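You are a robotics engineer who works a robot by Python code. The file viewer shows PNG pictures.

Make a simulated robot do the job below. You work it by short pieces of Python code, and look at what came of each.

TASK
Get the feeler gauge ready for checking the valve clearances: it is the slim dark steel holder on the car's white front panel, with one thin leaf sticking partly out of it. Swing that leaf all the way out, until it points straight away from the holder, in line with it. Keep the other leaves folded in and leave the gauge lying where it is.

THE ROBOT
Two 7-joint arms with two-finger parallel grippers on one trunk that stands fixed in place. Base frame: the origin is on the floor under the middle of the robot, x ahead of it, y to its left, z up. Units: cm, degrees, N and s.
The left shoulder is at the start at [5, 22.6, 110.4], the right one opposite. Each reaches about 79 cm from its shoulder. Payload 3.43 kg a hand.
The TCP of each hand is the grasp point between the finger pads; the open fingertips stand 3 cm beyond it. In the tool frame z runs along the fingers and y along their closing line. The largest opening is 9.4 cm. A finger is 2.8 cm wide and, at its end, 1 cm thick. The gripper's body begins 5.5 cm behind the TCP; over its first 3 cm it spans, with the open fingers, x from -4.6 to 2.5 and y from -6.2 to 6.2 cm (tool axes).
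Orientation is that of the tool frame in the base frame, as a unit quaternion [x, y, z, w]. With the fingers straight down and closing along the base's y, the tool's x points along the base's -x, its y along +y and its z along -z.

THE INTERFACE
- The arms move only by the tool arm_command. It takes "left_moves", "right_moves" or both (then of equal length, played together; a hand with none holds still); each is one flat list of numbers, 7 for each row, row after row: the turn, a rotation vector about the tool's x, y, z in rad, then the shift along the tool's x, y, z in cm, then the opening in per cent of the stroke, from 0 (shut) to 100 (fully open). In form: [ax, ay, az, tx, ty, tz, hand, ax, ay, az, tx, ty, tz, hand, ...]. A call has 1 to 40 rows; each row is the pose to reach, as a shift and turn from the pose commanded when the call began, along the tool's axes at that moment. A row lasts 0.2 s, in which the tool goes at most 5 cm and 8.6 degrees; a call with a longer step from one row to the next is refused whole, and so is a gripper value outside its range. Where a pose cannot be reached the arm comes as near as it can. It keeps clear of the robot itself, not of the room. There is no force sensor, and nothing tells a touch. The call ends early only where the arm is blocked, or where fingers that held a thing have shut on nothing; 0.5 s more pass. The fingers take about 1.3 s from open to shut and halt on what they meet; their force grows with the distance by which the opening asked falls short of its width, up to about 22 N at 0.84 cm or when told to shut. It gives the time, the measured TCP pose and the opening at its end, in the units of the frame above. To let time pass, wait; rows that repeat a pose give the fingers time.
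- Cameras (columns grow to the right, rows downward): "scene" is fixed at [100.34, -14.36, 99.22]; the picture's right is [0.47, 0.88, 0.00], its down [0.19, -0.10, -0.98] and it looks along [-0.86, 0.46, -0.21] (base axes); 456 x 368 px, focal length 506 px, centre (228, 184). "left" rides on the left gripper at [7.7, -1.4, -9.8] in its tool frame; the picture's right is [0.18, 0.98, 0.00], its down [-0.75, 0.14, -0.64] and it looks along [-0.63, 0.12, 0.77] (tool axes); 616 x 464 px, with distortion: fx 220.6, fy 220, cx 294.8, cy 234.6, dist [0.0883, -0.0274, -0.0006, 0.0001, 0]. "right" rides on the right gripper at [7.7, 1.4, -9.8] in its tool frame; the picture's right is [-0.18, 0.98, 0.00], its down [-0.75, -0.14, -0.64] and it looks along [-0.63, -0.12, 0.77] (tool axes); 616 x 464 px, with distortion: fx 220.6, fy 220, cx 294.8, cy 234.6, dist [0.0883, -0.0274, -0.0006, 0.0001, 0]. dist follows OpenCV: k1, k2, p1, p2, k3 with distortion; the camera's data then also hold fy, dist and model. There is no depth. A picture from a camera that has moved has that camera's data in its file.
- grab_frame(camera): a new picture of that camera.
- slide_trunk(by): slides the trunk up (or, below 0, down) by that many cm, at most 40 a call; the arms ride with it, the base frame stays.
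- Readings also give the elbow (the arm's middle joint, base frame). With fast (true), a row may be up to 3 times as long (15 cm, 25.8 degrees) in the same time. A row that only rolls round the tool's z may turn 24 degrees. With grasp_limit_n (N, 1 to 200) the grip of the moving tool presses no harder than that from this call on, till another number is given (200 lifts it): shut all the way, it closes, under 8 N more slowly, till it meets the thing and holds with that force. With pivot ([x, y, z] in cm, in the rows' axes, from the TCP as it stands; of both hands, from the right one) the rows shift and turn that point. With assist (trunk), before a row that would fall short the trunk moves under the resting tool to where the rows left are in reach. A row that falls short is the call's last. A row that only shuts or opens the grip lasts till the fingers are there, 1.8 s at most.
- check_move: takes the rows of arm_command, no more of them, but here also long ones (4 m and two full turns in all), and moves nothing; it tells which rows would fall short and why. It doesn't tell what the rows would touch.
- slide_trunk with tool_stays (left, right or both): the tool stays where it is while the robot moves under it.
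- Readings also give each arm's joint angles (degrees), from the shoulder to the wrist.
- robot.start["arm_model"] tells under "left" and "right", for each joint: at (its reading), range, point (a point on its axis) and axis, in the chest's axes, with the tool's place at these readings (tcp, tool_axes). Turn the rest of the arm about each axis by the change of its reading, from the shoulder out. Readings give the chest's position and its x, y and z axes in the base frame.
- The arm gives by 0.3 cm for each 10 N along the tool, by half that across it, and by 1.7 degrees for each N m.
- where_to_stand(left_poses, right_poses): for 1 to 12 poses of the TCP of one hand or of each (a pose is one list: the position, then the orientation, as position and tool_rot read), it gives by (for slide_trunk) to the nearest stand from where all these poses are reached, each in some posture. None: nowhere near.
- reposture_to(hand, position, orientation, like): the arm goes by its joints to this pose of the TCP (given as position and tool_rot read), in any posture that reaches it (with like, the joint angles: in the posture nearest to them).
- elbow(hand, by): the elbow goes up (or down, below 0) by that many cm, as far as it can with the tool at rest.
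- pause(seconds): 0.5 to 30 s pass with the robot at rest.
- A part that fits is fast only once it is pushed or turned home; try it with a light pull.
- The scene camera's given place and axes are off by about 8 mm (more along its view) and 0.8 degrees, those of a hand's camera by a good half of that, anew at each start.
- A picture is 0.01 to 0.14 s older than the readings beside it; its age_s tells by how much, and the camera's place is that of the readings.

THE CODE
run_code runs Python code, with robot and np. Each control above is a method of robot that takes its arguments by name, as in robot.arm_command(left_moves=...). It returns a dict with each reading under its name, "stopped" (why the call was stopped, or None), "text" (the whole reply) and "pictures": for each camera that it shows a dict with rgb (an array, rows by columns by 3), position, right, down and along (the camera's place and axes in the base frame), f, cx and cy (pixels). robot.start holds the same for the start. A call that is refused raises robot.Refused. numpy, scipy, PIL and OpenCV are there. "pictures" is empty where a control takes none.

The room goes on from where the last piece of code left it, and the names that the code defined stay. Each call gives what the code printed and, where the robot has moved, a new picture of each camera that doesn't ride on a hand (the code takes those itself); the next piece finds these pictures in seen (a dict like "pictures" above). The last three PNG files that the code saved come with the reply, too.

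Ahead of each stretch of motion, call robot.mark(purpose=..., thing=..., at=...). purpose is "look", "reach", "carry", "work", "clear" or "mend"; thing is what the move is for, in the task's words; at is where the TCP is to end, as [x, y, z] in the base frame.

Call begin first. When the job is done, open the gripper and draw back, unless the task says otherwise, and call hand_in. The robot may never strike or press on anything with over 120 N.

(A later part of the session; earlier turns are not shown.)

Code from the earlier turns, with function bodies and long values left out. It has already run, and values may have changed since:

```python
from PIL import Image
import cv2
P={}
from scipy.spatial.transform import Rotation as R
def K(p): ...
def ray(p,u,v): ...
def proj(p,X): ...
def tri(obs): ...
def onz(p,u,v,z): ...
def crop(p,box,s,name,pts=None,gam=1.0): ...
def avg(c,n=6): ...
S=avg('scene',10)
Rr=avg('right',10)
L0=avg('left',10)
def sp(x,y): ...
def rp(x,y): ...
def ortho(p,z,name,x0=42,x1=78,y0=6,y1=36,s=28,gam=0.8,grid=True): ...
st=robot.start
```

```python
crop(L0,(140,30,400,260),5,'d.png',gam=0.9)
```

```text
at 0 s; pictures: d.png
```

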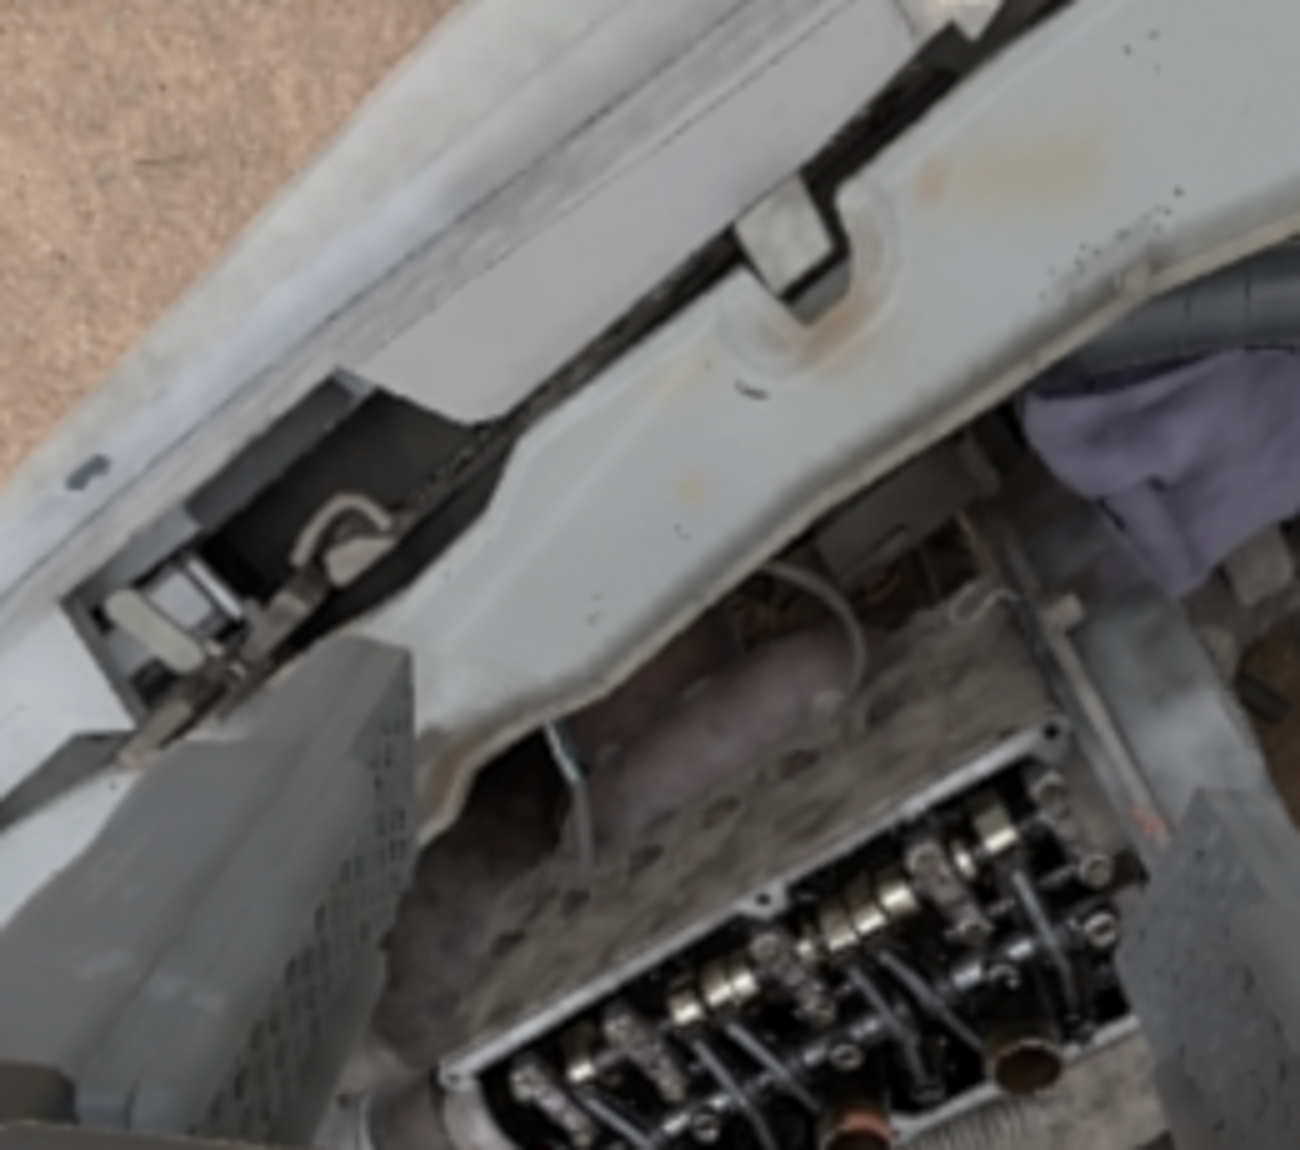

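```python
from scipy.optimize import least_squares
def corr(p,e):
    B=np.stack([p['right'],p['down'],p['along']],1)
    U,_,Vt=np.linalg.svd(B);B=U@Vt
    q=dict(p);q['position']=p['position']+B@e[:3]
    B2=B@R.from_rotvec(np.radians(e[3:])).as_matrix()
    q['right'],q['down'],q['along']=B2.T
    return q
def px(b,s,x,y): return (b[0]+x/s-.5,b[1]+y/s-.5)
def pose(r,h): return np.array(r[h+'_position']),R.from_quat(r[h+'_tool_rot']).as_matrix()
OBS=[] # cam,pic,name,uv,sig
def add(cam,p,b,s,d,sig=.5):
    for n,q in d.items(): OBS.append((cam,p,n,px(b,s,*q),sig))
add('scene',S,(200,160),5,dict(h1=(1243,889),h2=(1163,574),rust=(674,527),spA=(703,600),g1=(186,880),g2=(338,648)))
add('scene',S,(280,270),10,dict(piv=(459,379)))
add('right',Rr,(366,20),5,dict(h1=(487,1142),h2=(1122,759),rust=(1124,164),spA=(878,433),g1=(44,712),g2=(514,231),piv=(415,803),mark=(60,552)))
add('left',L0,(140,30),5,dict(h1=(455,1077),h2=(764,899),rust=(692,487),spA=(593,617),g1=(60,600),g2=(337,366),mark=(88,472)))
FT=[] # cam,pic,pose,(sx,y),uv
def addf(cam,p,ps,b,s,l,sig=.8):
    for sx,y,q in l: FT.append((cam,p,ps,(sx,y),px(b,s,*q),sig))
pr,pl=pose(st,'right'),pose(st,'left')
addf('right',Rr,pr,(160,140),5,[(1,-4.7,(266,296)),(-1,-4.7,(344,455)),(1,4.7,(1022,165)),(-1,4.7,(1016,335))])
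addf('left',L0,pl,(150,130),5,[(1,-4.7,(359,150)),(1,4.7,(1149,288)),(-1,4.7,(1066,445))])
addf('scene',S,pr,(30,0),6,[(-1,-4.7,(250,960)),(1,4.7,(738,905)),(-1,4.7,(785,922))])
addf('scene',S,pl,(280,0),8,[(-1,-4.7,(319,679)),(1,4.7,(637,675))])
CI={'scene':0,'left':1,'right':2}
def BA(verbose=True):
    names=sorted({o[2] for o in OBS})
    X0=[tri([(o[1],*o[3]) for o in OBS if o[2]==n])[0] for n in names]
    def f(x):
        E=x[:18].reshape(3,6);w,zt=x[18:20];X=x[20:].reshape(-1,3);r=[]
        for cam,p,n,uv,sg in OBS: r+=list((proj(corr(p,E[CI[cam]]),X[names.index(n)])[0]-uv)/sg)
        for cam,p,(T,Q),(sx,y),uv,sg in FT: r+=list((proj(corr(p,E[CI[cam]]),T+Q@np.array([sx*w,y,zt]))[0]-uv)/sg)
        r+=list(E[0]/[.5,.5,.8,.5,.5,.5])+list(E[1]/.3)+list(E[2]/.3)+[(w-1.2)/.3,(zt-3)/.05]
        return np.array(r)
    s=least_squares(f,np.r_[np.zeros(18),1.2,3,np.ravel(X0)])
    E=s.x[:18].reshape(3,6);X=dict(zip(names,s.x[20:].reshape(-1,3)))
    sd=np.sqrt(np.diag(np.linalg.inv(s.jac.T@s.jac)))
    if verbose:
        print(E,s.x[18:20],'cost',s.cost)
        for i,n in enumerate(names): print(n,X[n],sd[20+3*i:23+3*i])
        for i,o in enumerate(OBS+FT):
            if np.abs(s.fun[2*i:2*i+2]).max()>1.8: print('res',o[0],o[2] if i<len(OBS) else o[3],s.fun[2*i:2*i+2])
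    return E,X
E,X=BA()
Sc,Lc,Rc=corr(S,E[0]),corr(L0,E[1]),corr(Rr,E[2])
print('latch',tri([(Sc,*px((200,160),5,399,613)),(Rc,*px((366,20),5,322,765))]),tri([(Sc,*px((200,160),5,399,613)),(Rc,*px((366,20),5,296,765))]),tri([(Sc,*px((200,160),5,399,613)),(Lc,*px((140,30),5,128,755))]))
print('stop',tri([(Sc,*px((280,270),10,325,195)),(Rc,*px((380,130),8,665,255))]))
z=X['piv'][2]-.1
for n,q in dict(endL=(252,797),endR=(386,815),tip=(1035,783)).items(): print(n,onz(Sc,*px((280,270),10,*q),z))
```

```text
[[-0.27  0.55  0.72  0.1  -0.1  -0.6 ]
 [-0.49  0.34  0.8  -0.34  0.23  0.27]
 [ 0.19 -0.11  0.39  0.15  0.32  0.32]] [1.24 2.97] cost 20.958903464232346
g1 [54.04 11.49 69.76] [0.11 0.08 0.12]
g2 [44.85 21.32 69.75] [0.09 0.08 0.12]
h1 [70.55 25.53 74.11] [0.13 0.11 0.13]
h2 [58.83 37.14 74.17] [0.11 0.11 0.13]
mark [50.26 12.3  67.79] [0.11 0.08 0.19]
piv [57.62 21.09 72.6 ] [0.11 0.09 0.12]
rust [45.59 32.48 71.62] [0.1  0.1  0.12]
spA [50.26 29.64 71.63] [0.1  0.09 0.12]
res right (-1, -4.7) [-0.22 -2.09]
latch (array([54.34, 16.86, 75.27]), [0.01, 0.01]) (array([54.4 , 16.56, 75.19]), [0.28, 0.28]) (array([55.91, 15.77, 76.09]), [0.02, 0.02])
stop (array([54.55, 21.49, 73.58]), [0.01, 0.01])
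endL [63.77 13.64 72.5 ]
endR [64.63 14.6  72.5 ]
tip [67.08 20.67 72.5 ]
at 0 s; pictures: none, as the robot has not moved
```

```python
PV=X['piv'].copy();PV[2]=0
HA=-46.6
def dirv(a): return np.array([np.cos(np.radians(a)),np.sin(np.radians(a)),0])
Z=np.array([0,0,1.])
def G(u,v,z): return PV+u*dirv(HA)+v*dirv(HA+90)+z*Z
def toG(p): return np.array([(p-PV)@dirv(HA),(p-PV)@dirv(HA+90),p[2]])
R0=np.diag([-1.,1,-1])
def ori(yaw,tilt,lean):
    return R.from_rotvec(np.radians(tilt)*np.cross(Z,dirv(lean))).as_matrix()@R.from_euler('z',yaw,degrees=True).as_matrix()@R0
def pl7(T,Q): return [float(a) for a in list(T)+list(R.from_matrix(Q).as_quat())]
for t in [25,30,35,40,45,50]:
    Q=ori(HA+90,t,HA-90);T=G(6,0,72.5)-Q@np.array([1.24,0,3])
    r=robot.where_to_stand(right_poses=[pl7(T-Z*.5,Q),pl7(T+3*Z,Q)])
    W=T-19*Q[:,2]
    print(t,T,W,[round(np.linalg.norm(W-[4.9,-22.57,h]),1) for h in (110.4,104,100,97.3)],r['text'])
for t,lean in [(15,133),(20,133),(25,120),(25,133),(30,120),(30,133),(35,120)]:
    Q=ori(HA,t,lean)
    Ts=[G(6.6,3.8,71.6)-3*Q[:,2],G(4.5,6,71.6)-3*Q[:,2],G(1.8,7,71.6)-3*Q[:,2]]
    r=robot.where_to_stand(left_poses=[pl7(T,Q) for T in Ts])
    print(t,lean,[[round(np.linalg.norm(T-19*Q[:,2]-[4.9,22.55,h]),1) for h in (110.4,104,100)] for T in Ts],r['text'])
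print('tube',toG(tri([(Lc,*px((140,30),5,1029,1065)),(Lc,*px((140,30),5,1029,1066))])[0]) if False else [toG(onz(Lc,*px((150,130),5,807,648),z)) for z in (78,82,86)],[toG(onz(Rc,*px((366,20),5,1028,1243),z)) for z in (78,82,86)])
```

```text
25 [61.64 16.63 75.74] [55.81 11.11 92.96] [np.float64(63.5), np.float64(62.0), np.float64(61.4), np.float64(61.2)] by: None
30 [61.44 16.44 75.72] [54.53  9.91 92.17] [np.float64(62.1), np.float64(60.5), np.float64(59.8), np.float64(59.5)] by: None
35 [61.23 16.25 75.67] [53.32  8.76 91.23] [np.float64(60.8), np.float64(59.1), np.float64(58.3), np.float64(58.0)] by: None
40 [61.04 16.06 75.6 ] [52.16  7.67 90.15] [np.float64(59.6), np.float64(57.8), np.float64(57.0), np.float64(56.6)] by: None
45 [60.84 15.88 75.5 ] [51.08  6.64 88.93] [np.float64(58.7), np.float64(56.7), np.float64(55.8), np.float64(55.3)] by: -10.0
50 [60.66 15.7  75.38] [50.08  5.7  87.59] [np.float64(58.0), np.float64(55.8), np.float64(54.7), np.float64(54.2)] by: -10.0
15 133 [[np.float64(58.8), np.float64(57.2), np.float64(56.6)], [np.float64(59.1), np.float64(57.5), np.float64(56.9)], [np.float64(58.2), np.float64(56.6), np.float64(56.0)]] by: -10.0
20 133 [[np.float64(57.8), np.float64(56.2), np.float64(55.5)], [np.float64(58.2), np.float64(56.5), np.float64(55.8)], [np.float64(57.4), np.float64(55.7), np.float64(55.0)]] by: -10.0
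25 120 [[np.float64(58.7), np.float64(56.9), np.float64(56.2)], [np.float64(59.1), np.float64(57.4), np.float64(56.7)], [np.float64(58.5), np.float64(56.7), np.float64(56.0)]] by: -10.0
25 133 [[np.float64(57.0), np.float64(55.2), np.float64(54.4)], [np.float64(57.4), np.float64(55.6), np.float64(54.8)], [np.float64(56.7), np.float64(54.9), np.float64(54.1)]] by: -10.0
30 120 [[np.float64(58.3), np.float64(56.4), np.float64(55.6)], [np.float64(58.8), np.float64(57.0), np.float64(56.2)], [np.float64(58.2), np.float64(56.4), np.float64(55.6)]] by: -10.0
30 133 [[np.float64(56.3), np.float64(54.4), np.float64(53.5)], [np.float64(56.7), np.float64(54.8), np.float64(54.0)], [np.float64(56.1), np.float64(54.2), np.float64(53.3)]] by: -10.0
35 120 [[np.float64(58.0), np.float64(56.1), np.float64(55.2)], [np.float64(58.7), np.float64(56.7), np.float64(55.8)], [np.float64(58.1), np.float64(56.2), np.float64(55.3)]] by: -10.0
tube [array([-8.71, 22.35, 78.  ]), array([-10.64,  18.54,  82.  ]), array([-12.58,  14.73,  86.  ])] [array([-2.17, 24.34, 78.  ]), array([-1.66, 15.99, 82.  ]), array([-1.15,  7.65, 86.  ])]
at 0 s; pictures: scene
```

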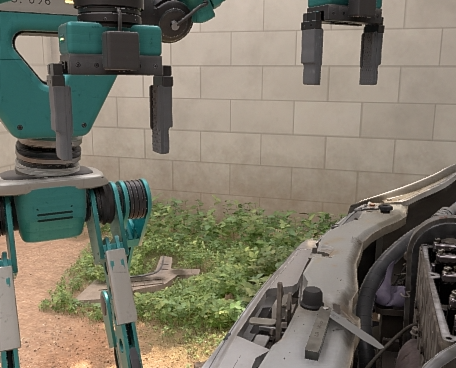

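```python
from scipy.spatial.transform import Slerp
robot.mark(purpose='reach',thing='feeler gauge holder',at=[46.4,0.4,83.0])
r=robot.slide_trunk(by=-10);print(r['text'])
CMD={h:pose(r,h) for h in ['left','right']}
def rows(h,path,base=None):
    T0,Q0=base or CMD[h];o=[]
    for T,Q,g in path: o+=list(R.from_matrix(Q0.T@Q).as_rotvec())+list(Q0.T@(T-T0))+[g]
    return [float(a) for a in o]
def ease(n):
    s=np.arange(1,n+1)/n;return 0.5*s+0.5*(3*s*s-2*s**3)
def seg(A,B,n,ctrl=None):
    sl=Slerp([0,1],R.from_matrix([A[1],B[1]]));C=(A[0]+B[0])/2 if ctrl is None else ctrl
    return [((1-s)**2*A[0]+2*s*(1-s)*C+s*s*B[0],sl(s).as_matrix(),A[2]+(B[2]-A[2])*s) for s in np.clip(ease(n),0,1)]
QR=ori(HA+90,45,HA-90);ER=np.array([1.24,0,3])
QL=ori(HA,20,133)
TR=lambda u,v,z:G(u,v,z)-QR@ER
print(robot.check_move(right_moves=rows('right',[(TR(6,0,75),QR,32),(TR(6,0,72),QR,32)]))['text'])
lp=[(G(6.6,4,77)-3*QL[:,2],QL,0),(G(6.6,3.8,71.8)-3*QL[:,2],QL,0),(G(4.5,6,71.8)-3*QL[:,2],QL,0),(G(1.8,7,71.8)-3*QL[:,2],QL,0),(G(-7,1.7,74.9),ori(HA,0,133),0)]
print(robot.check_move(left_moves=rows('left',lp),right_moves=rows('right',[(TR(6,0,75),QR,32)]+[(TR(6,0,72),QR,32)]*4))['text'])
S1=avg('scene');R1=avg('right');L1=avg('left');r1=r
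crop(R1,(0,0,616,464),2,'r.png');crop(L1,(0,0,616,464),2,'l.png')
```

```text
clock: 1.8
left_position: [42.09, 34.88, 90.44]
left_tool_rot: [-0.001, 1.0, 0.0, 0.001]
left_gripper_width: 9.39
left_joint angles: [-30.3, 125.3, 28.1, 103.7, 118.0, -76.7, 28.1]
left_elbow: [15.74, 46.91, 115.52]
right_position: [46.36, 0.33, 83.22]
right_tool_rot: [-0.001, 1.0, 0.0, -0.001]
right_gripper_width: 9.4
right_joint angles: [75.7, 8.8, -67.4, 83.6, 72.8, -108.0, 69.1]
right_elbow: [34.33, -25.23, 93.61]
trunk travel left (down, up): [-3.2, 23.5]
chest position: [-0.03, -0.11, 100.47]
chest axes: [[1.0, 0.0, 0.0], [0.0, 1.0, 0.0], [0.0, 0.0, 1.0]]
every row is in reach
left hand would fall short: row 1, 2, 3, 4, 5 (row 1: joint 1, 2 at its end (1 is at the shoulder); short by 6.7 cm and 11.0 degrees; another posture of the arm reaches the last pose; with assist the robot looks for a place from which the rows are in reach)
at 2 s; pictures: scene, r.png, l.png
```

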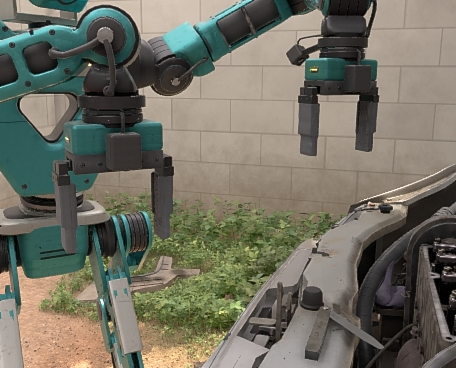

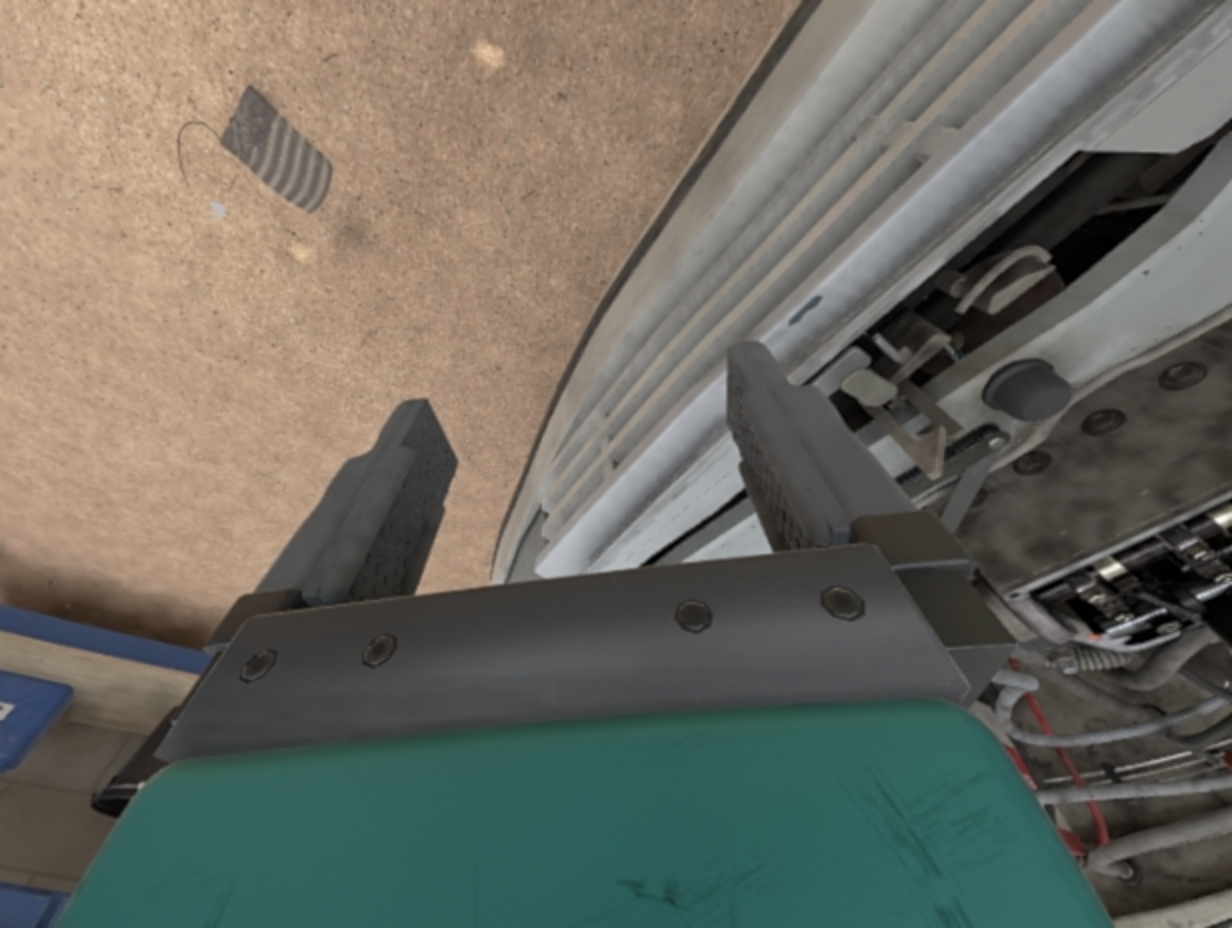

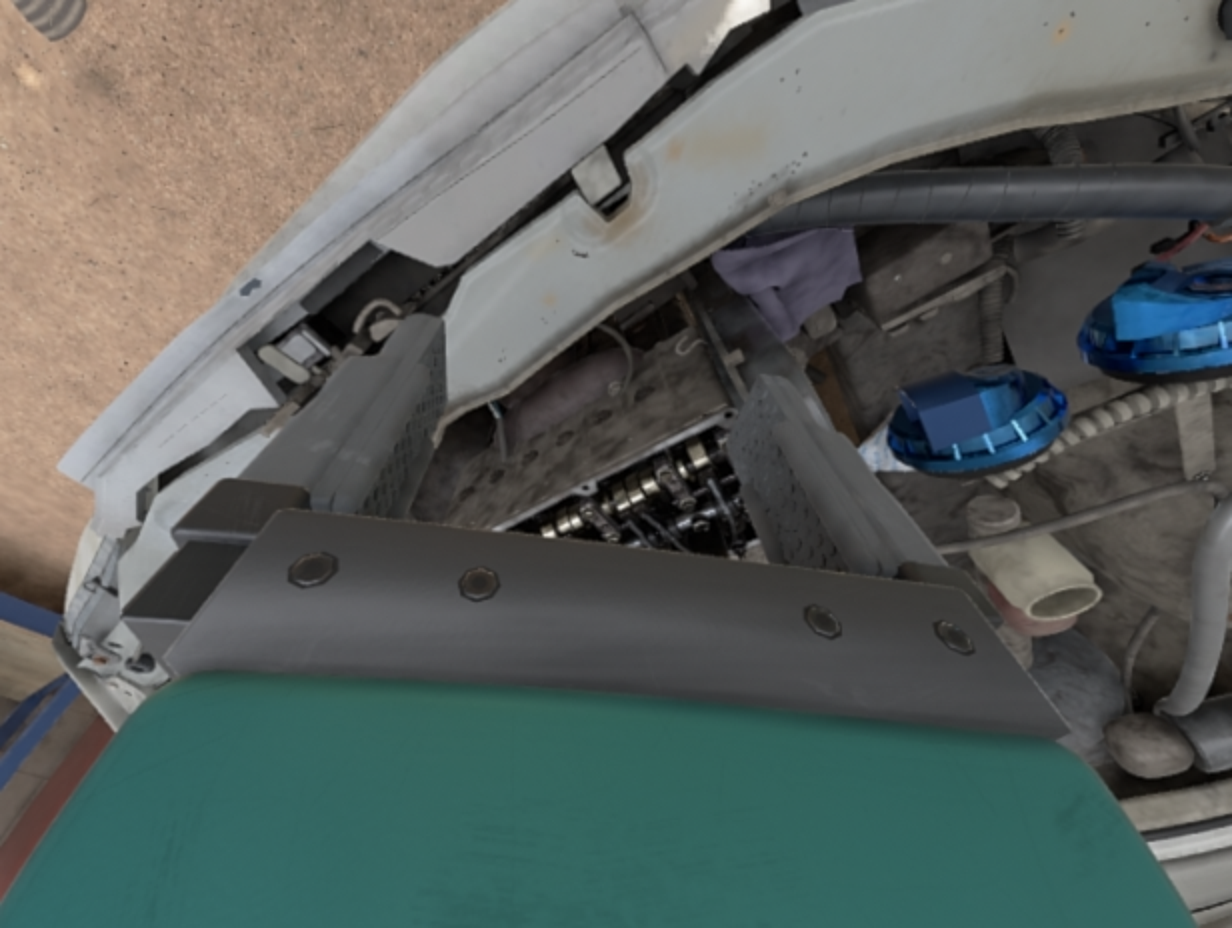

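```python
AM=robot.start['arm_model']
def fk(h,q,chest=np.array([-0.03,-0.11,100.47])):
    m=AM[h];M=np.eye(3);t=np.zeros(3);pts=[]
    for i in range(7):
        p=np.array(m['point'][i]);a=np.array(m['axis'][i]);pts.append(M@p+t+chest)
        Ri=R.from_rotvec(a/np.linalg.norm(a)*np.radians(q[i]-m['at'][i])).as_matrix()
        t=t+M@(p-Ri@p);M=M@Ri
    return M@np.array(m['tcp'])+t+chest,M@np.array(m['tool_axes']).T,pts
def ik(h,T,Q,q0,w=0.002):
    rg=np.array(AM[h]['range'])
    def f(q):
        t,M,_=fk(h,q);return np.r_[t-T,20*R.from_matrix(Q.T@M).as_rotvec(),w*(q-q0)]
    s=least_squares(f,np.clip(q0,rg[:,0]+2,rg[:,1]-2),bounds=(rg[:,0]+1,rg[:,1]-1));return s.x,np.linalg.norm(s.fun[:6])
q0=np.array(r1['left_joint angles'])
TLpre=G(2.5,5,84)-3*QL[:,2]
rng=np.random.default_rng(0);sols=[]
for i in range(60):
    rg=np.array(AM['left']['range']);g=rng.uniform(rg[:,0],rg[:,1]) if i else q0
    q,e=ik('left',TLpre,QL,g)
    if e<.05: sols.append(q)
sols.sort(key=lambda q:np.linalg.norm(q-q0))
print(TLpre)
for q in sols[:14]:
    tr=np.array([fk('left',q0+s*(q-q0))[0] for s in np.linspace(0,1,21)])
    d=TLpre-tr[0];d/=np.linalg.norm(d);dev=np.linalg.norm((tr-tr[0])-np.outer((tr-tr[0])@d,d),axis=1).max()
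    print(q.round(0),'elb',fk('left',q)[2][3],'minz',tr[:,2].min().round(1),'dev',dev.round(1),tr[10])
crop(R1,(380,120,580,290),7,'r.png',gam=.8)
R1c=corr(R1,E[2])
for a,b in [((275,845),(467,238)),((296,765),(470,214)),((322,765),(480,213))]:
    x,e=tri([(Rc,*px((366,20),5,*a)),(R1c,*b)]);print(toG(x),e,proj(Sc,x))
```

```text
[62.27 23.46 86.82]
[ 74.  30. -47.  62.  68. -94. -24.] elb [31.42 36.24 94.37] minz 78.8 dev 18.2 [43.46 51.73 82.56]
[  70.   25.  -34.   62.   57. -100.  -27.] elb [31.8  34.26 92.26] minz 78.9 dev 19.0 [43.4  52.9  83.03]
[  69.   24.  -32.   62.   55. -101.  -28.] elb [31.87 33.9  91.96] minz 78.9 dev 19.1 [43.39 53.09 83.1 ]
[  66.   18.  -19.   62.   42. -106.  -32.] elb [32.3  31.17 90.27] minz 78.8 dev 20.1 [43.36 54.52 83.53]
[  65.   16.  -15.   62.   38. -108.  -34.] elb [32.45 30.14 89.85] minz 78.7 dev 20.5 [43.35 55.06 83.69]
[ 87.  36. -74.  62.  88. -82. -22.] elb [30.76 38.6  99.45] minz 78.2 dev 17.0 [43.66 49.28 81.13]
[  64.   11.   -6.   62.   28. -111.  -39.] elb [32.74 27.9  89.23] minz 78.6 dev 21.5 [43.34 56.28 84.06]
[  64.    7.    1.   62.   19. -112.  -43.] elb [32.97 25.96 89.03] minz 78.5 dev 22.3 [43.33 57.43 84.46]
[ 95.  37. -90.  62.  99. -76. -22.] elb [ 30.48  38.95 102.51] minz 77.5 dev 16.5 [43.86 47.54 79.99]
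[ 105.   35. -111.   62.  115.  -67.  -25.] elb [ 30.22  38.32 106.59] minz 76.1 dev 15.9 [44.19 44.43 78.15]
[ 80. -20.  60.  62. 133. 104. 104.] elb [33.75 13.48 96.22] minz 79.6 dev 40.7 [ 33.03  77.22 117.72]
[ 83. -22.  67.  62. 126. 102. 102.] elb [33.71 12.77 97.74] minz 79.1 dev 41.2 [ 30.14  78.14 118.56]
[ 83. -22.  67.  62. 126. 102. 102.] elb [33.71 12.77 97.75] minz 79.1 dev 41.2 [ 30.14  78.15 118.56]
[ 83. -22.  67.  62. 126. 102. 102.] elb [33.71 12.77 97.76] minz 79.1 dev 41.2 [ 30.12  78.16 118.57]
[ 2.79 -4.86 76.01] [0.03, 0.03] [[279.25 283.09]]
[ 1.22 -4.48 73.5 ] [0.02, 0.02] [[284.91 298.83]]
[ 0.72 -4.13 73.77] [0.09, 0.09] [[288.86 295.35]]
at 2 s; pictures: r.png
```

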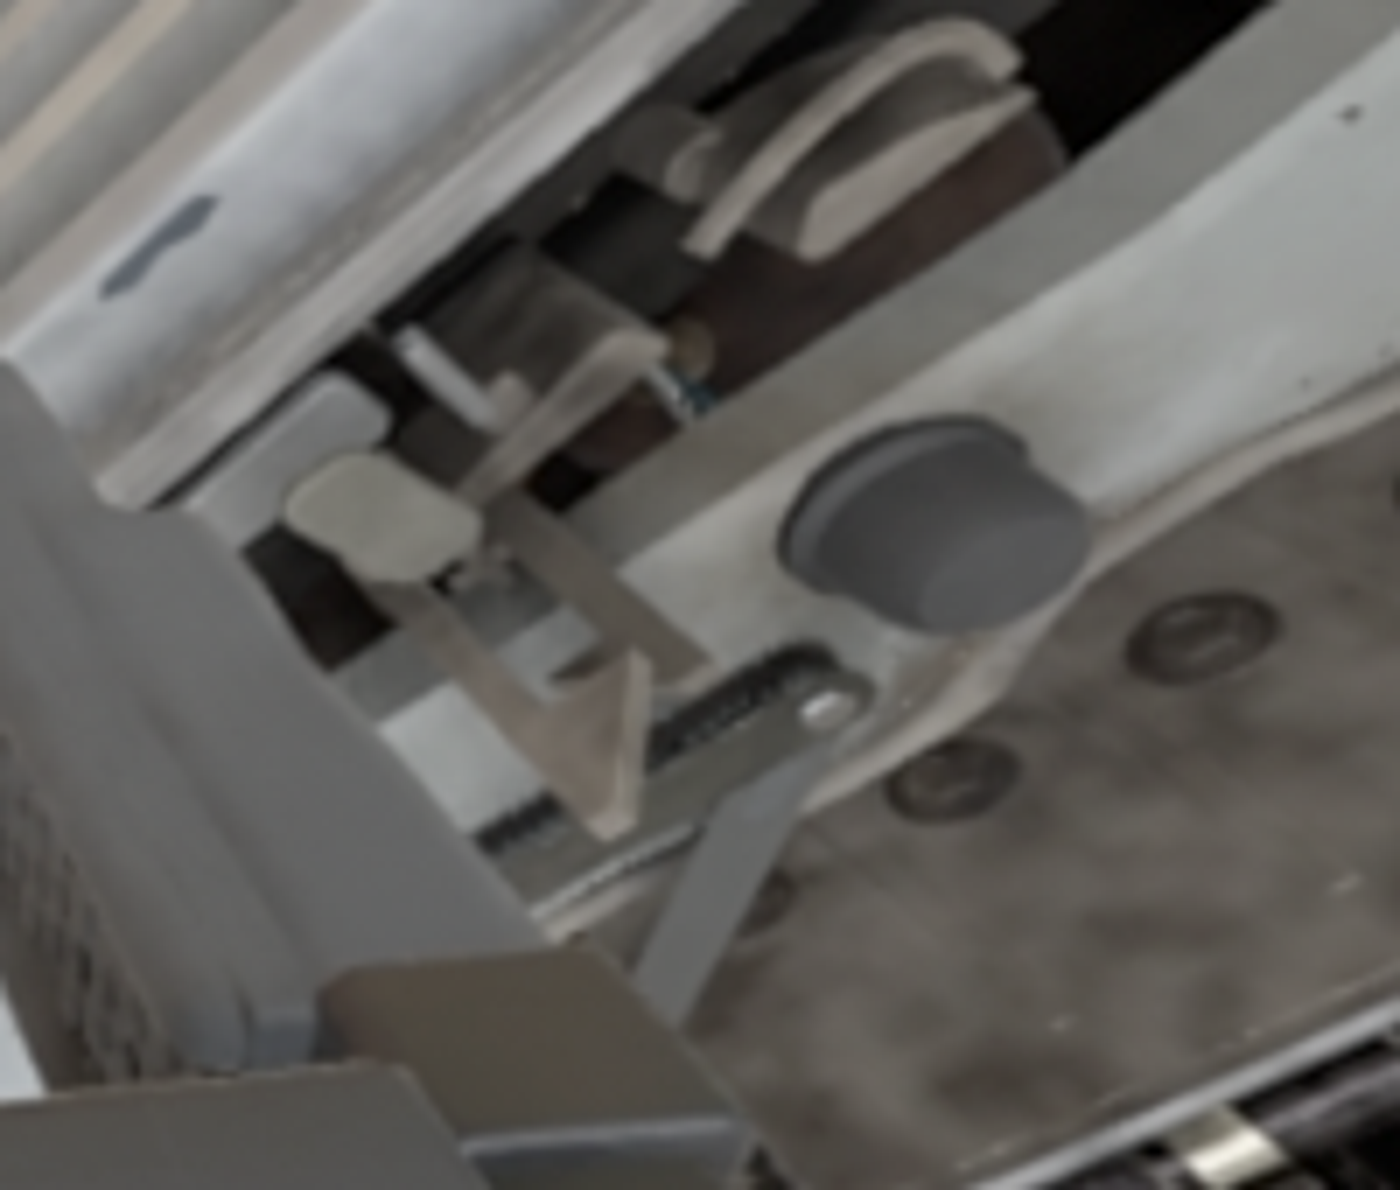

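```python
HP=np.array([[x,y,3] for x in(-1.4,1.4) for y in(-5.8,5.8)]+[[x,y,-5.5] for x in(-4.6,2.5) for y in(-6.2,6.2)]+[[10,-1.4,-9]])
for T in [G(2.5,5,88)-3*QL[:,2],G(2,4,91)-3*QL[:,2],np.array([58,26,91.]),np.array([58,25,93.]),np.array([54,28,91.]),np.array([50,31,91.])]:
  for Q in [QL,ori(HA,10,133),ori(-30,10,133)]:
    for g in [[74,30,-47,62,68,-94,-24],[66,18,-19,62,42,-106,-32]]:
        q,e=ik('left',T,Q,np.array(g,float))
        F=[fk('left',q0+s*(q-q0)) for s in np.linspace(0,1,21)]
        tr=np.array([f[0] for f in F]);lo=np.array([min((f[0]+HP@f[1].T)[:,2]) for f in F])
        d=T-tr[0];d/=np.linalg.norm(d);dev=np.linalg.norm((tr-tr[0])-np.outer((tr-tr[0])@d,d),axis=1).max()
        print(T,q.round(0),round(e,2),'minz',tr[:,2].min().round(1),'low',lo.min().round(1),tr[lo.argmin()],'dev',dev.round(1))
L1c=corr(L1,E[1])
print('cover',tri([(Sc,*px((200,160),5,1220,287)),(Lc,*px((140,30),5,1148,822))]))
print('clamp',tri([(Sc,*px((200,160),5,1215,255)),(Lc,567,81)]))
print('tube',tri([(Rc,*px((366,20),5,1028,1243)),(Lc,*px((150,130),5,655,715))]))
```

```text
[62.27 23.46 90.82] [ 79.  29. -47.  60.  69. -98. -24.] 0.0 minz 80.9 low 75.8 [51.61 43.21 80.9 ] dev 17.3
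[62.27 23.46 90.82] [  71.   17.  -19.   60.   43. -110.  -32.] 0.0 minz 80.9 low 76.3 [51.52 46.35 80.91] dev 19.3
[62.27 23.46 90.82] [  84.   23.  -51.   50.   66. -104.  -26.] 0.0 minz 78.7 low 73.5 [49.54 45.97 78.69] dev 18.8
[62.27 23.46 90.82] [  77.   15.  -25.   50.   39. -113.  -34.] 0.0 minz 79.1 low 74.4 [51.86 46.62 79.1 ] dev 21.0
[62.27 23.46 90.82] [  84.   23.  -50.   50.   64. -105.  -10.] 0.0 minz 78.7 low 73.5 [49.53 46.16 78.73] dev 18.9
[62.27 23.46 90.82] [  77.   14.  -22.   50.   36. -114.  -18.] 0.0 minz 79.1 low 74.3 [51.87 46.96 79.1 ] dev 21.2
[61.2  23.14 93.82] [  81.   29.  -46.   62.   70. -102.  -21.] 0.0 minz 82.7 low 77.6 [49.16 45.32 82.72] dev 15.6
[61.2  23.14 93.82] [  73.   17.  -18.   62.   43. -114.  -30.] 0.0 minz 82.7 low 78.0 [51.27 45.65 82.7 ] dev 17.7
[61.2  23.14 93.82] [  87.   24.  -51.   52.   67. -108.  -24.] 0.0 minz 80.6 low 75.4 [49.36 45.38 80.57] dev 17.0
[61.2  23.14 93.82] [  82.   19.  -35.   52.   51. -114.  -28.] 0.0 minz 80.8 low 75.9 [49.26 47.56 80.83] dev 18.2
[61.2  23.14 93.82] [  86.   23.  -49.   52.   66. -108.   -8.] 0.0 minz 80.6 low 75.3 [49.34 45.56 80.6 ] dev 17.1
[61.2  23.14 93.82] [  82.   19.  -35.   52.   51. -114.  -11.] 0.0 minz 80.8 low 75.8 [49.26 47.56 80.83] dev 18.2
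[58. 26. 91.] [  74.   38.  -44.   74.   73. -101.  -19.] 0.0 minz 83.3 low 78.5 [48.27 43.05 83.32] dev 14.1
[58. 26. 91.] [  65.   26.  -20.   74.   52. -114.  -26.] 0.0 minz 83.0 low 78.6 [48.14 45.1  82.99] dev 15.6
[58. 26. 91.] [  79.   33.  -49.   67.   70. -108.  -20.] 0.0 minz 81.7 low 76.8 [48.25 43.08 81.67] dev 15.2
[58. 26. 91.] [  74.   29.  -37.   67.   59. -114.  -23.] 0.0 minz 81.6 low 77.0 [48.16 44.29 81.64] dev 15.9
[58. 26. 91.] [  78.   33.  -47.   67.   68. -109.   -4.] 0.0 minz 81.7 low 76.8 [48.23 43.24 81.67] dev 15.3
[58. 26. 91.] [  74.   29.  -37.   67.   59. -114.   -7.] 0.0 minz 81.6 low 76.9 [48.16 44.29 81.64] dev 15.9
[58. 25. 93.] [  77.   36.  -44.   74.   73. -103.  -18.] 0.0 minz 84.1 low 79.2 [46.78 44.77 84.12] dev 13.3
[58. 25. 93.] [  69.   26.  -24.   74.   55. -114.  -23.] 0.0 minz 83.9 low 79.3 [48.53 44.21 83.87] dev 14.5
[58. 25. 93.] [  82.   31.  -49.   66.   70. -110.  -19.] 0.0 minz 82.4 low 77.4 [46.73 44.98 82.36] dev 14.3
[58. 25. 93.] [  78.   29.  -41.   66.   63. -114.  -21.] 0.0 minz 82.4 low 77.6 [46.64 45.82 82.39] dev 14.8
[58. 25. 93.] [  81.   31.  -47.   66.   69. -111.   -3.] 0.0 minz 82.4 low 77.4 [46.71 45.14 82.37] dev 14.4
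[58. 25. 93.] [  78.   29.  -41.   66.   63. -114.   -4.] 0.0 minz 82.4 low 77.5 [46.64 45.82 82.39] dev 14.8
[54. 28. 91.] [  69.   45.  -41.   86.   77. -102.  -16.] 0.0 minz 85.1 low 80.6 [45.46 42.63 85.12] dev 11.4
[54. 28. 91.] [  61.   35.  -22.   86.   62. -114.  -20.] 0.0 minz 84.8 low 80.4 [45.3  43.8  84.77] dev 12.2
[54. 28. 91.] [  75.   41.  -46.   80.   74. -111.  -16.] 0.0 minz 83.7 low 79.1 [45.26 42.83 83.7 ] dev 12.3
[54. 28. 91.] [  72.   39.  -40.   80.   69. -114.  -17.] 0.0 minz 83.7 low 79.2 [45.19 43.32 83.65] dev 12.6
[54. 28. 91.] [  74.   40.  -45.   80.   73. -111.    0.] 0.0 minz 83.7 low 79.0 [45.25 42.95 83.69] dev 12.4
[54. 28. 91.] [  72.   39.  -40.   80.   69. -114.   -1.] 0.0 minz 83.7 low 79.0 [45.19 43.32 83.65] dev 12.6
[50. 31. 91.] [  65.   55.  -38.   94.   82. -102.  -15.] 0.0 minz 87.0 low 82.6 [42.78 42.8  86.98] dev 9.9
[50. 31. 91.] [  56.   44.  -20.   94.   70. -114.  -18.] 0.0 minz 86.7 low 82.5 [42.61 43.56 86.67] dev 10.5
[50. 31. 91.] [  71.   50.  -43.   90.   79. -111.  -14.] 0.0 minz 85.7 low 81.4 [42.41 43.16 85.68] dev 10.7
[50. 31. 91.] [  68.   48.  -38.   90.   76. -114.  -15.] 0.0 minz 85.7 low 81.4 [42.36 43.42 85.65] dev 10.8
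[50. 31. 91.] [  70.   49.  -42.   90.   78. -112.    2.] 0.0 minz 85.7 low 81.2 [42.4  43.22 85.67] dev 10.7
[50. 31. 91.] [  68.   48.  -38.   90.   76. -114.    2.] 0.0 minz 85.7 low 81.3 [42.36 43.42 85.65] dev 10.8
cover (array([50.94, 48.32, 78.31]), [0.04, 0.04])
clamp (array([33.27, 70.34, 72.33]), [0.09, 0.09])
tube (array([71.48, 36.93, 79.58]), [0.05, 0.05])
at 2 s; pictures: none, as the robot has not moved
```

```python
T=np.array([51,30,92.]);q,e=ik('left',T,QL,np.array([70,50,-45,92,85,-100,-15.]));print(q,e)
robot.mark(purpose='reach',thing='thin leaf of the feeler gauge',at=list(T))
r=robot.reposture_to(hand='left',position=[float(a) for a in T],orientation=pl7(T,QL)[3:],like=[float(a) for a in q]);print(r['text'])
CMD['left']=(T,QL);r2=r
print(robot.check_move(left_moves=rows('left',lp),right_moves=rows('right',[(TR(6,0,75),QR,32)]+[(TR(6,0,72),QR,32)]*4))['text'])
S2=avg('scene');L2=avg('left')
crop(L2,(0,0,616,464),2,'l.png')
```

```text
[  70.72   53.72  -44.08   92.07   83.84 -100.68  -14.05] 3.516605455288708e-05
clock: 5.7
left_position: [51.09, 30.04, 92.1]
left_tool_rot: [0.39, 0.904, -0.072, 0.159]
left_gripper_width: 9.39
left_joint angles: [69.8, 53.1, -42.4, 92.2, 83.2, -101.6, -14.0]
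left_elbow: [23.71, 45.88, 94.85]
right_position: [46.35, 0.34, 83.07]
right_tool_rot: [-0.001, 1.0, 0.0, -0.001]
right_gripper_width: 9.4
right_joint angles: [75.6, 8.8, -67.4, 83.5, 72.8, -107.9, 69.1]
right_elbow: [34.61, -25.26, 93.37]
trunk travel left (down, up): [-3.2, 23.5]
chest position: [0.12, -0.04, 100.3]
chest axes: [[1.0, 0.0, 0.0001], [0.0, 1.0, 0.0], [-0.0001, 0.0, 1.0]]
every row is in reach
at 6 s; pictures: scene, l.png
```

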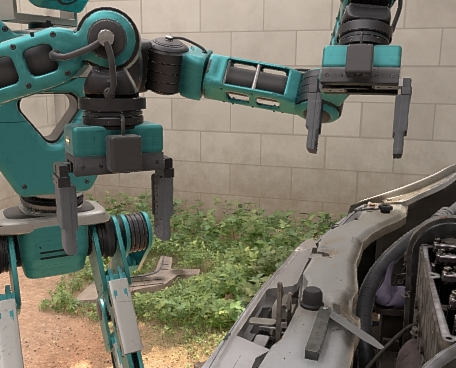

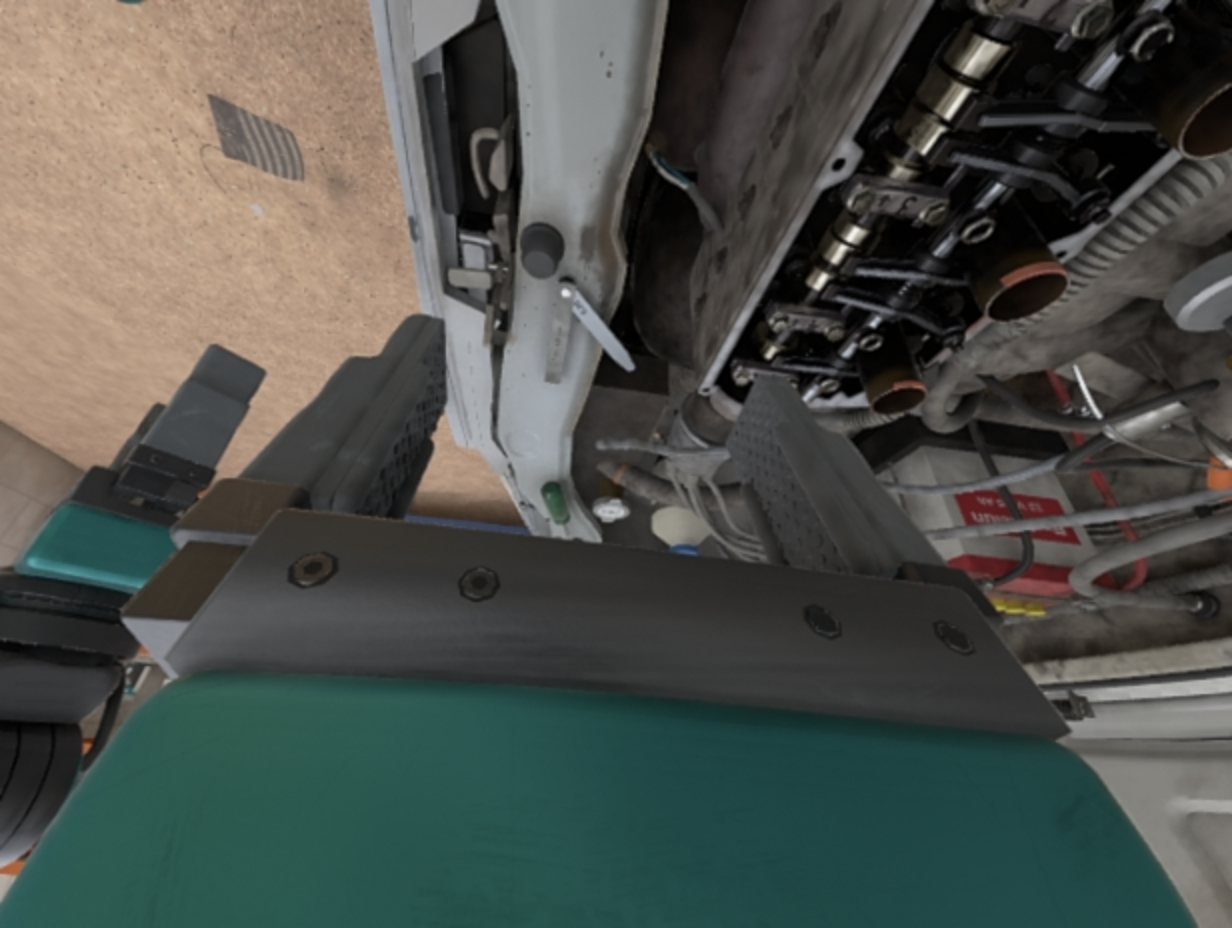

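```python
crop(L2,(190,20,440,220),6,'a.png',gam=.8)
crop(L2,(250,100,330,200),12,'b.png',gam=.8)
crop(S2,(290,100,420,170),10,'c.png',gam=.7)
```

```text
at 6 s; pictures: a.png, b.png, c.png
```

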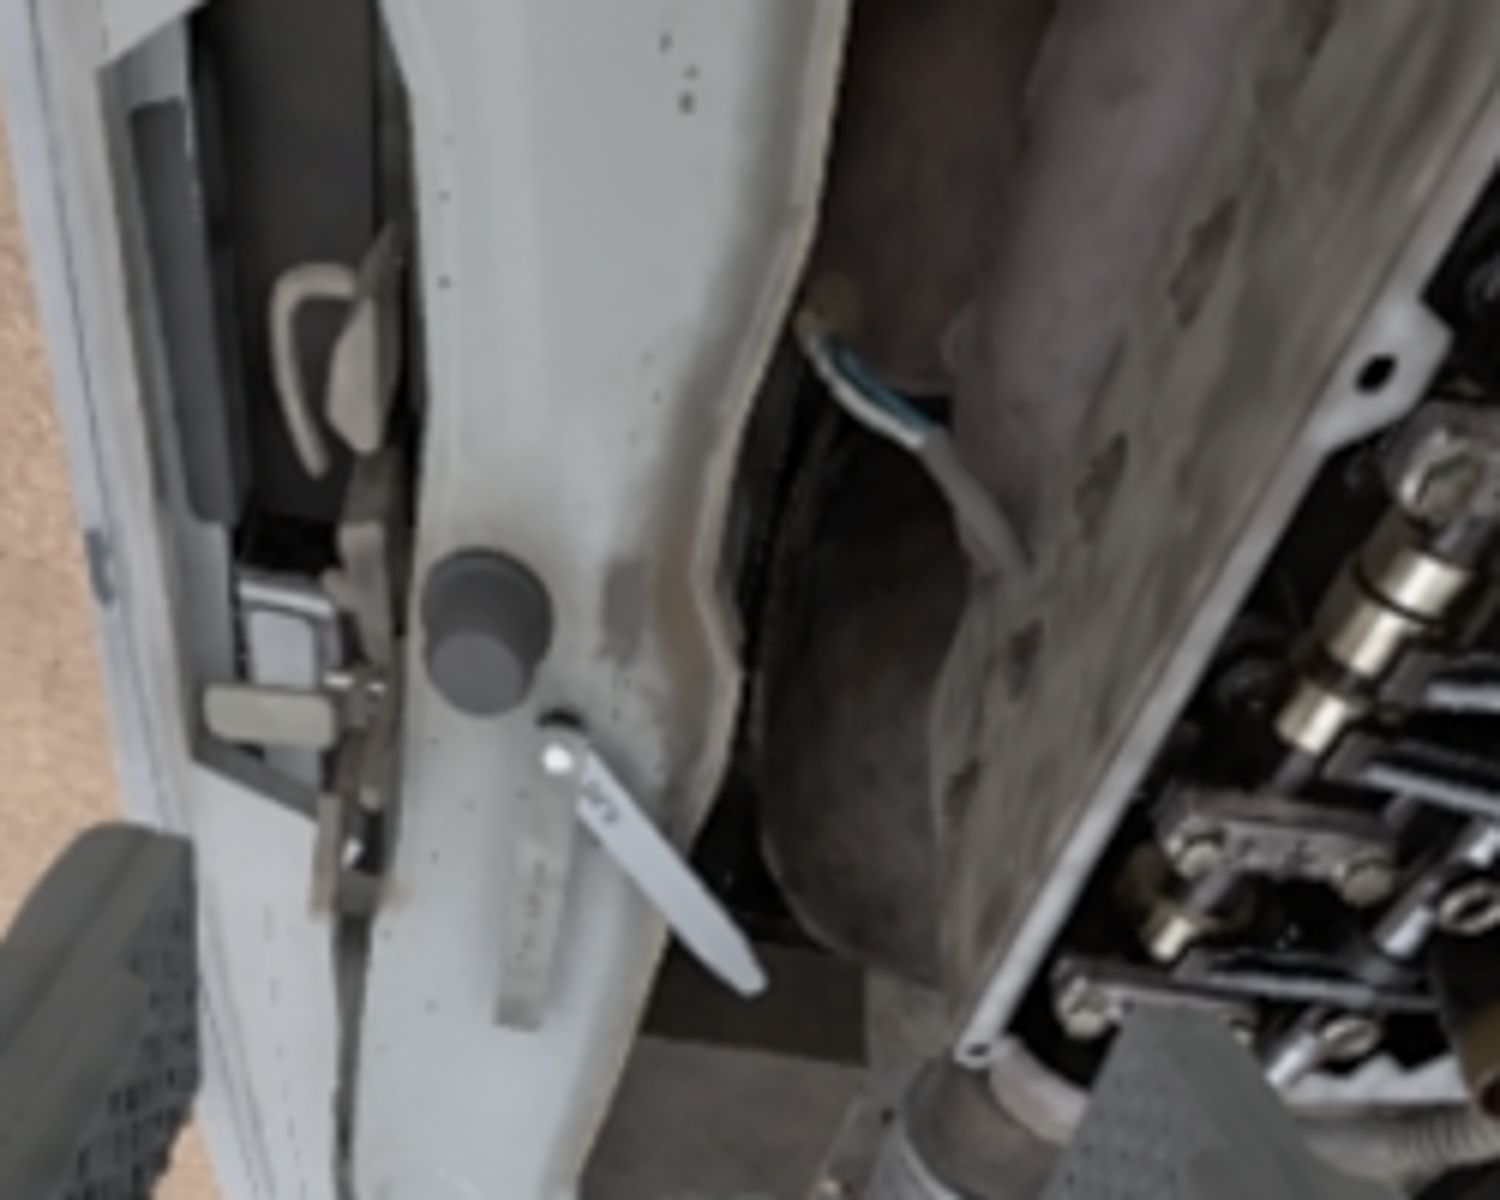

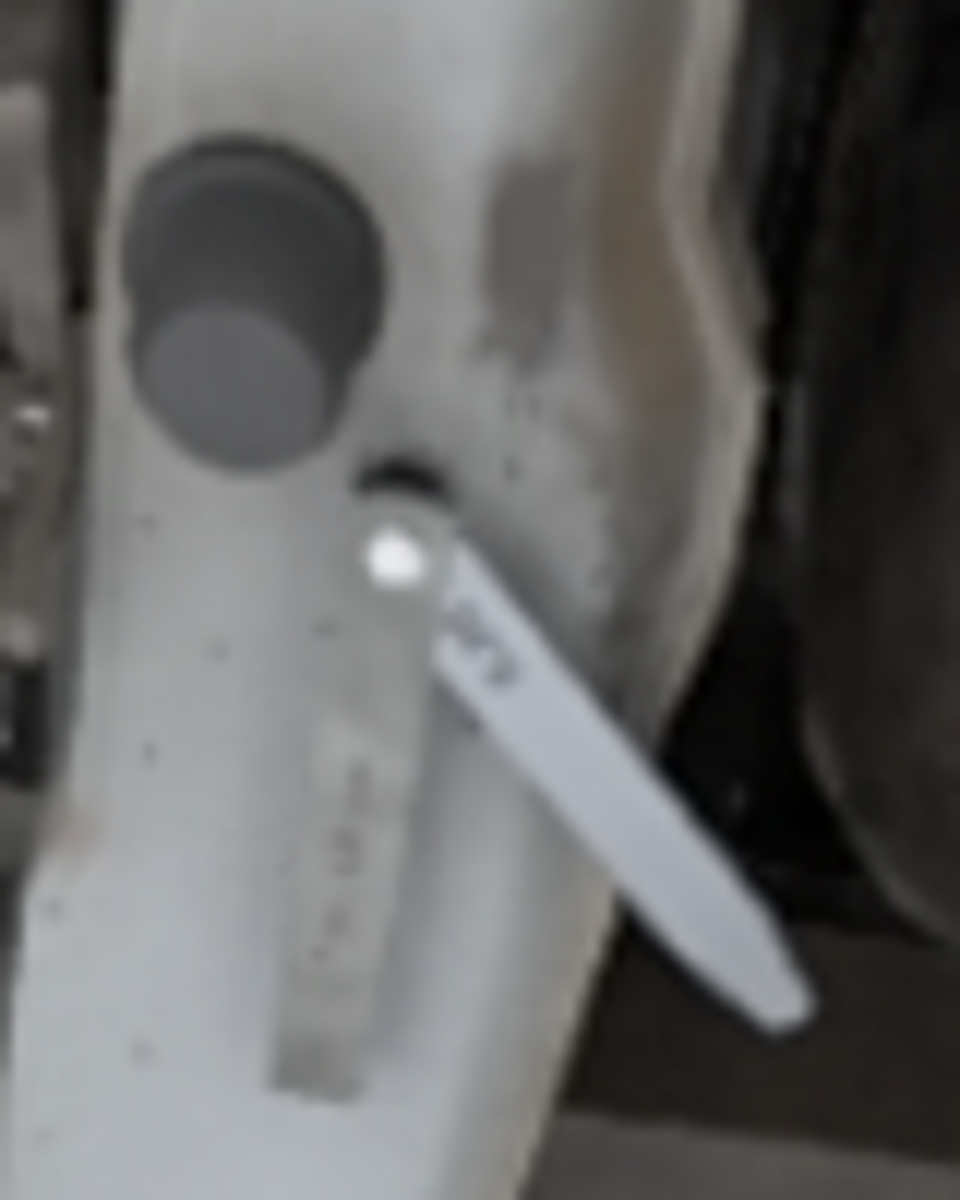

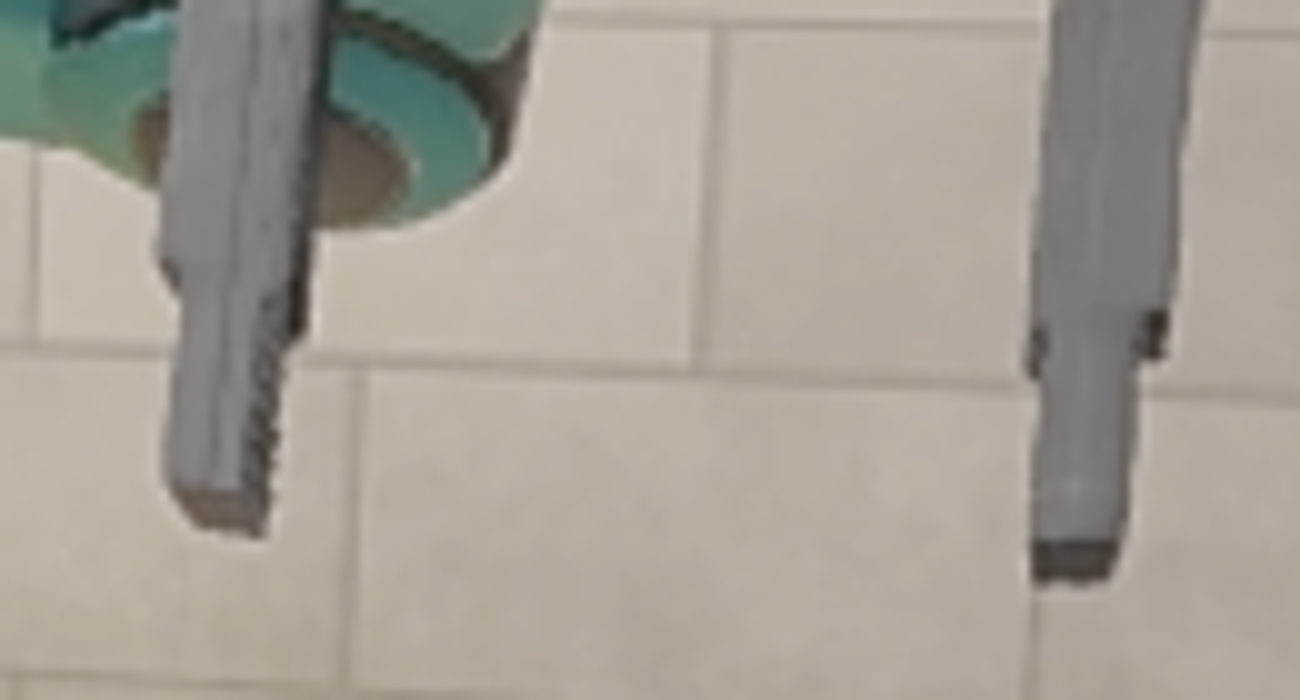

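```python
add('left',L2,(190,20),6,dict(h1=(979,1049),h2=(1375,373),spA=(687,102),g1=(192,760),g2=(98,69),spB=(444,282),spC=(657,397)))
add('left',L2,(250,100),12,dict(piv=(393,556),tip=(795,1020),endL=(267,1090),endR=(358,1103),spD=(141,1050),spE=(218,651)))
add('scene',S,(280,270),10,dict(endL=(252,797),endR=(386,817),tip=(1026,785),spD=(44,883),spE=(236,544)))
add('right',Rr,(366,20),5,dict(spB=(653,458)))
add('right',R1,(380,120),7,dict(spB=(1352,115),piv=(826,708),mark=(160,246)))
p2=pose(r2,'left')
addf('scene',S2,p2,(290,100),10,[(1,-4.7,(265,536)),(-1,-4.7,(243,490)),(1,4.7,(1032,583)),(-1,4.7,(1034,539))])
E,X=BA()
PV=X['piv'].copy();PV[2]=0
e=(X['endL']+X['endR'])/2-X['piv'];print(np.degrees(np.arctan2(e[1],e[0])))
for n in X: print(n,toG(X[n]))
L2c=corr(L2,E[1])
ortho(L2c,72.4,'o.png',x0=44,x1=74,y0=8,y1=36,s=34);
```

```text
[[-0.42  0.62  0.71  0.21  0.04 -0.53]
 [-0.52  0.39  0.75 -0.19  0.39  0.44]
 [ 0.2  -0.05  0.26  0.28  0.29  0.21]] [1.25 2.96] cost 39.01267394461327
endL [63.68 13.63 72.48] [0.09 0.09 0.09]
endR [64.6  14.57 72.49] [0.09 0.09 0.09]
g1 [53.95 11.53 69.77] [0.06 0.05 0.08]
g2 [44.72 21.4  69.72] [0.05 0.05 0.08]
h1 [70.46 25.59 74.06] [0.07 0.08 0.09]
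h2 [58.74 37.24 74.13] [0.07 0.06 0.09]
mark [50.21 12.31 67.53] [0.07 0.05 0.13]
piv [57.55 21.07 72.57] [0.05 0.05 0.07]
rust [45.48 32.58 71.61] [0.07 0.07 0.1 ]
spA [50.16 29.7  71.64] [0.06 0.05 0.08]
spB [49.72 24.85 71.45] [0.05 0.05 0.08]
spC [-10.29  82.44 239.24] [17232374.74 15062443.37 45479914.27]
spD [62.74 11.85 71.55] [0.09 0.08 0.09]
spE [57.99 17.72 71.56] [0.08 0.07 0.08]
tip [66.8  20.78 72.31] [0.09 0.09 0.09]
res right (-1, -4.7) [ 0.43 -2.35]
res scene (1, -4.7) [ 1.96 -1.12]
-46.607183214942395
endL [ 9.62 -0.65 72.48]
endR [ 9.57  0.65 72.49]
g1 [ 4.46 -9.17 69.77]
g2 [-9.06 -9.1  69.72]
h1 [ 5.59 12.49 74.06]
h2 [-10.94  11.97  74.13]
mark [  1.32 -11.35  67.53]
piv [ 0.    0.   72.57]
rust [-16.65  -0.86  71.61]
spA [-11.35   0.56  71.64]
spB [-8.12 -3.09 71.45]
spC [-91.2   -7.12 239.24]
spD [10.27 -2.56 71.55]
spE [ 2.74 -1.98 71.56]
tip [ 6.57  6.52 72.31]
at 6 s; pictures: o.png
```

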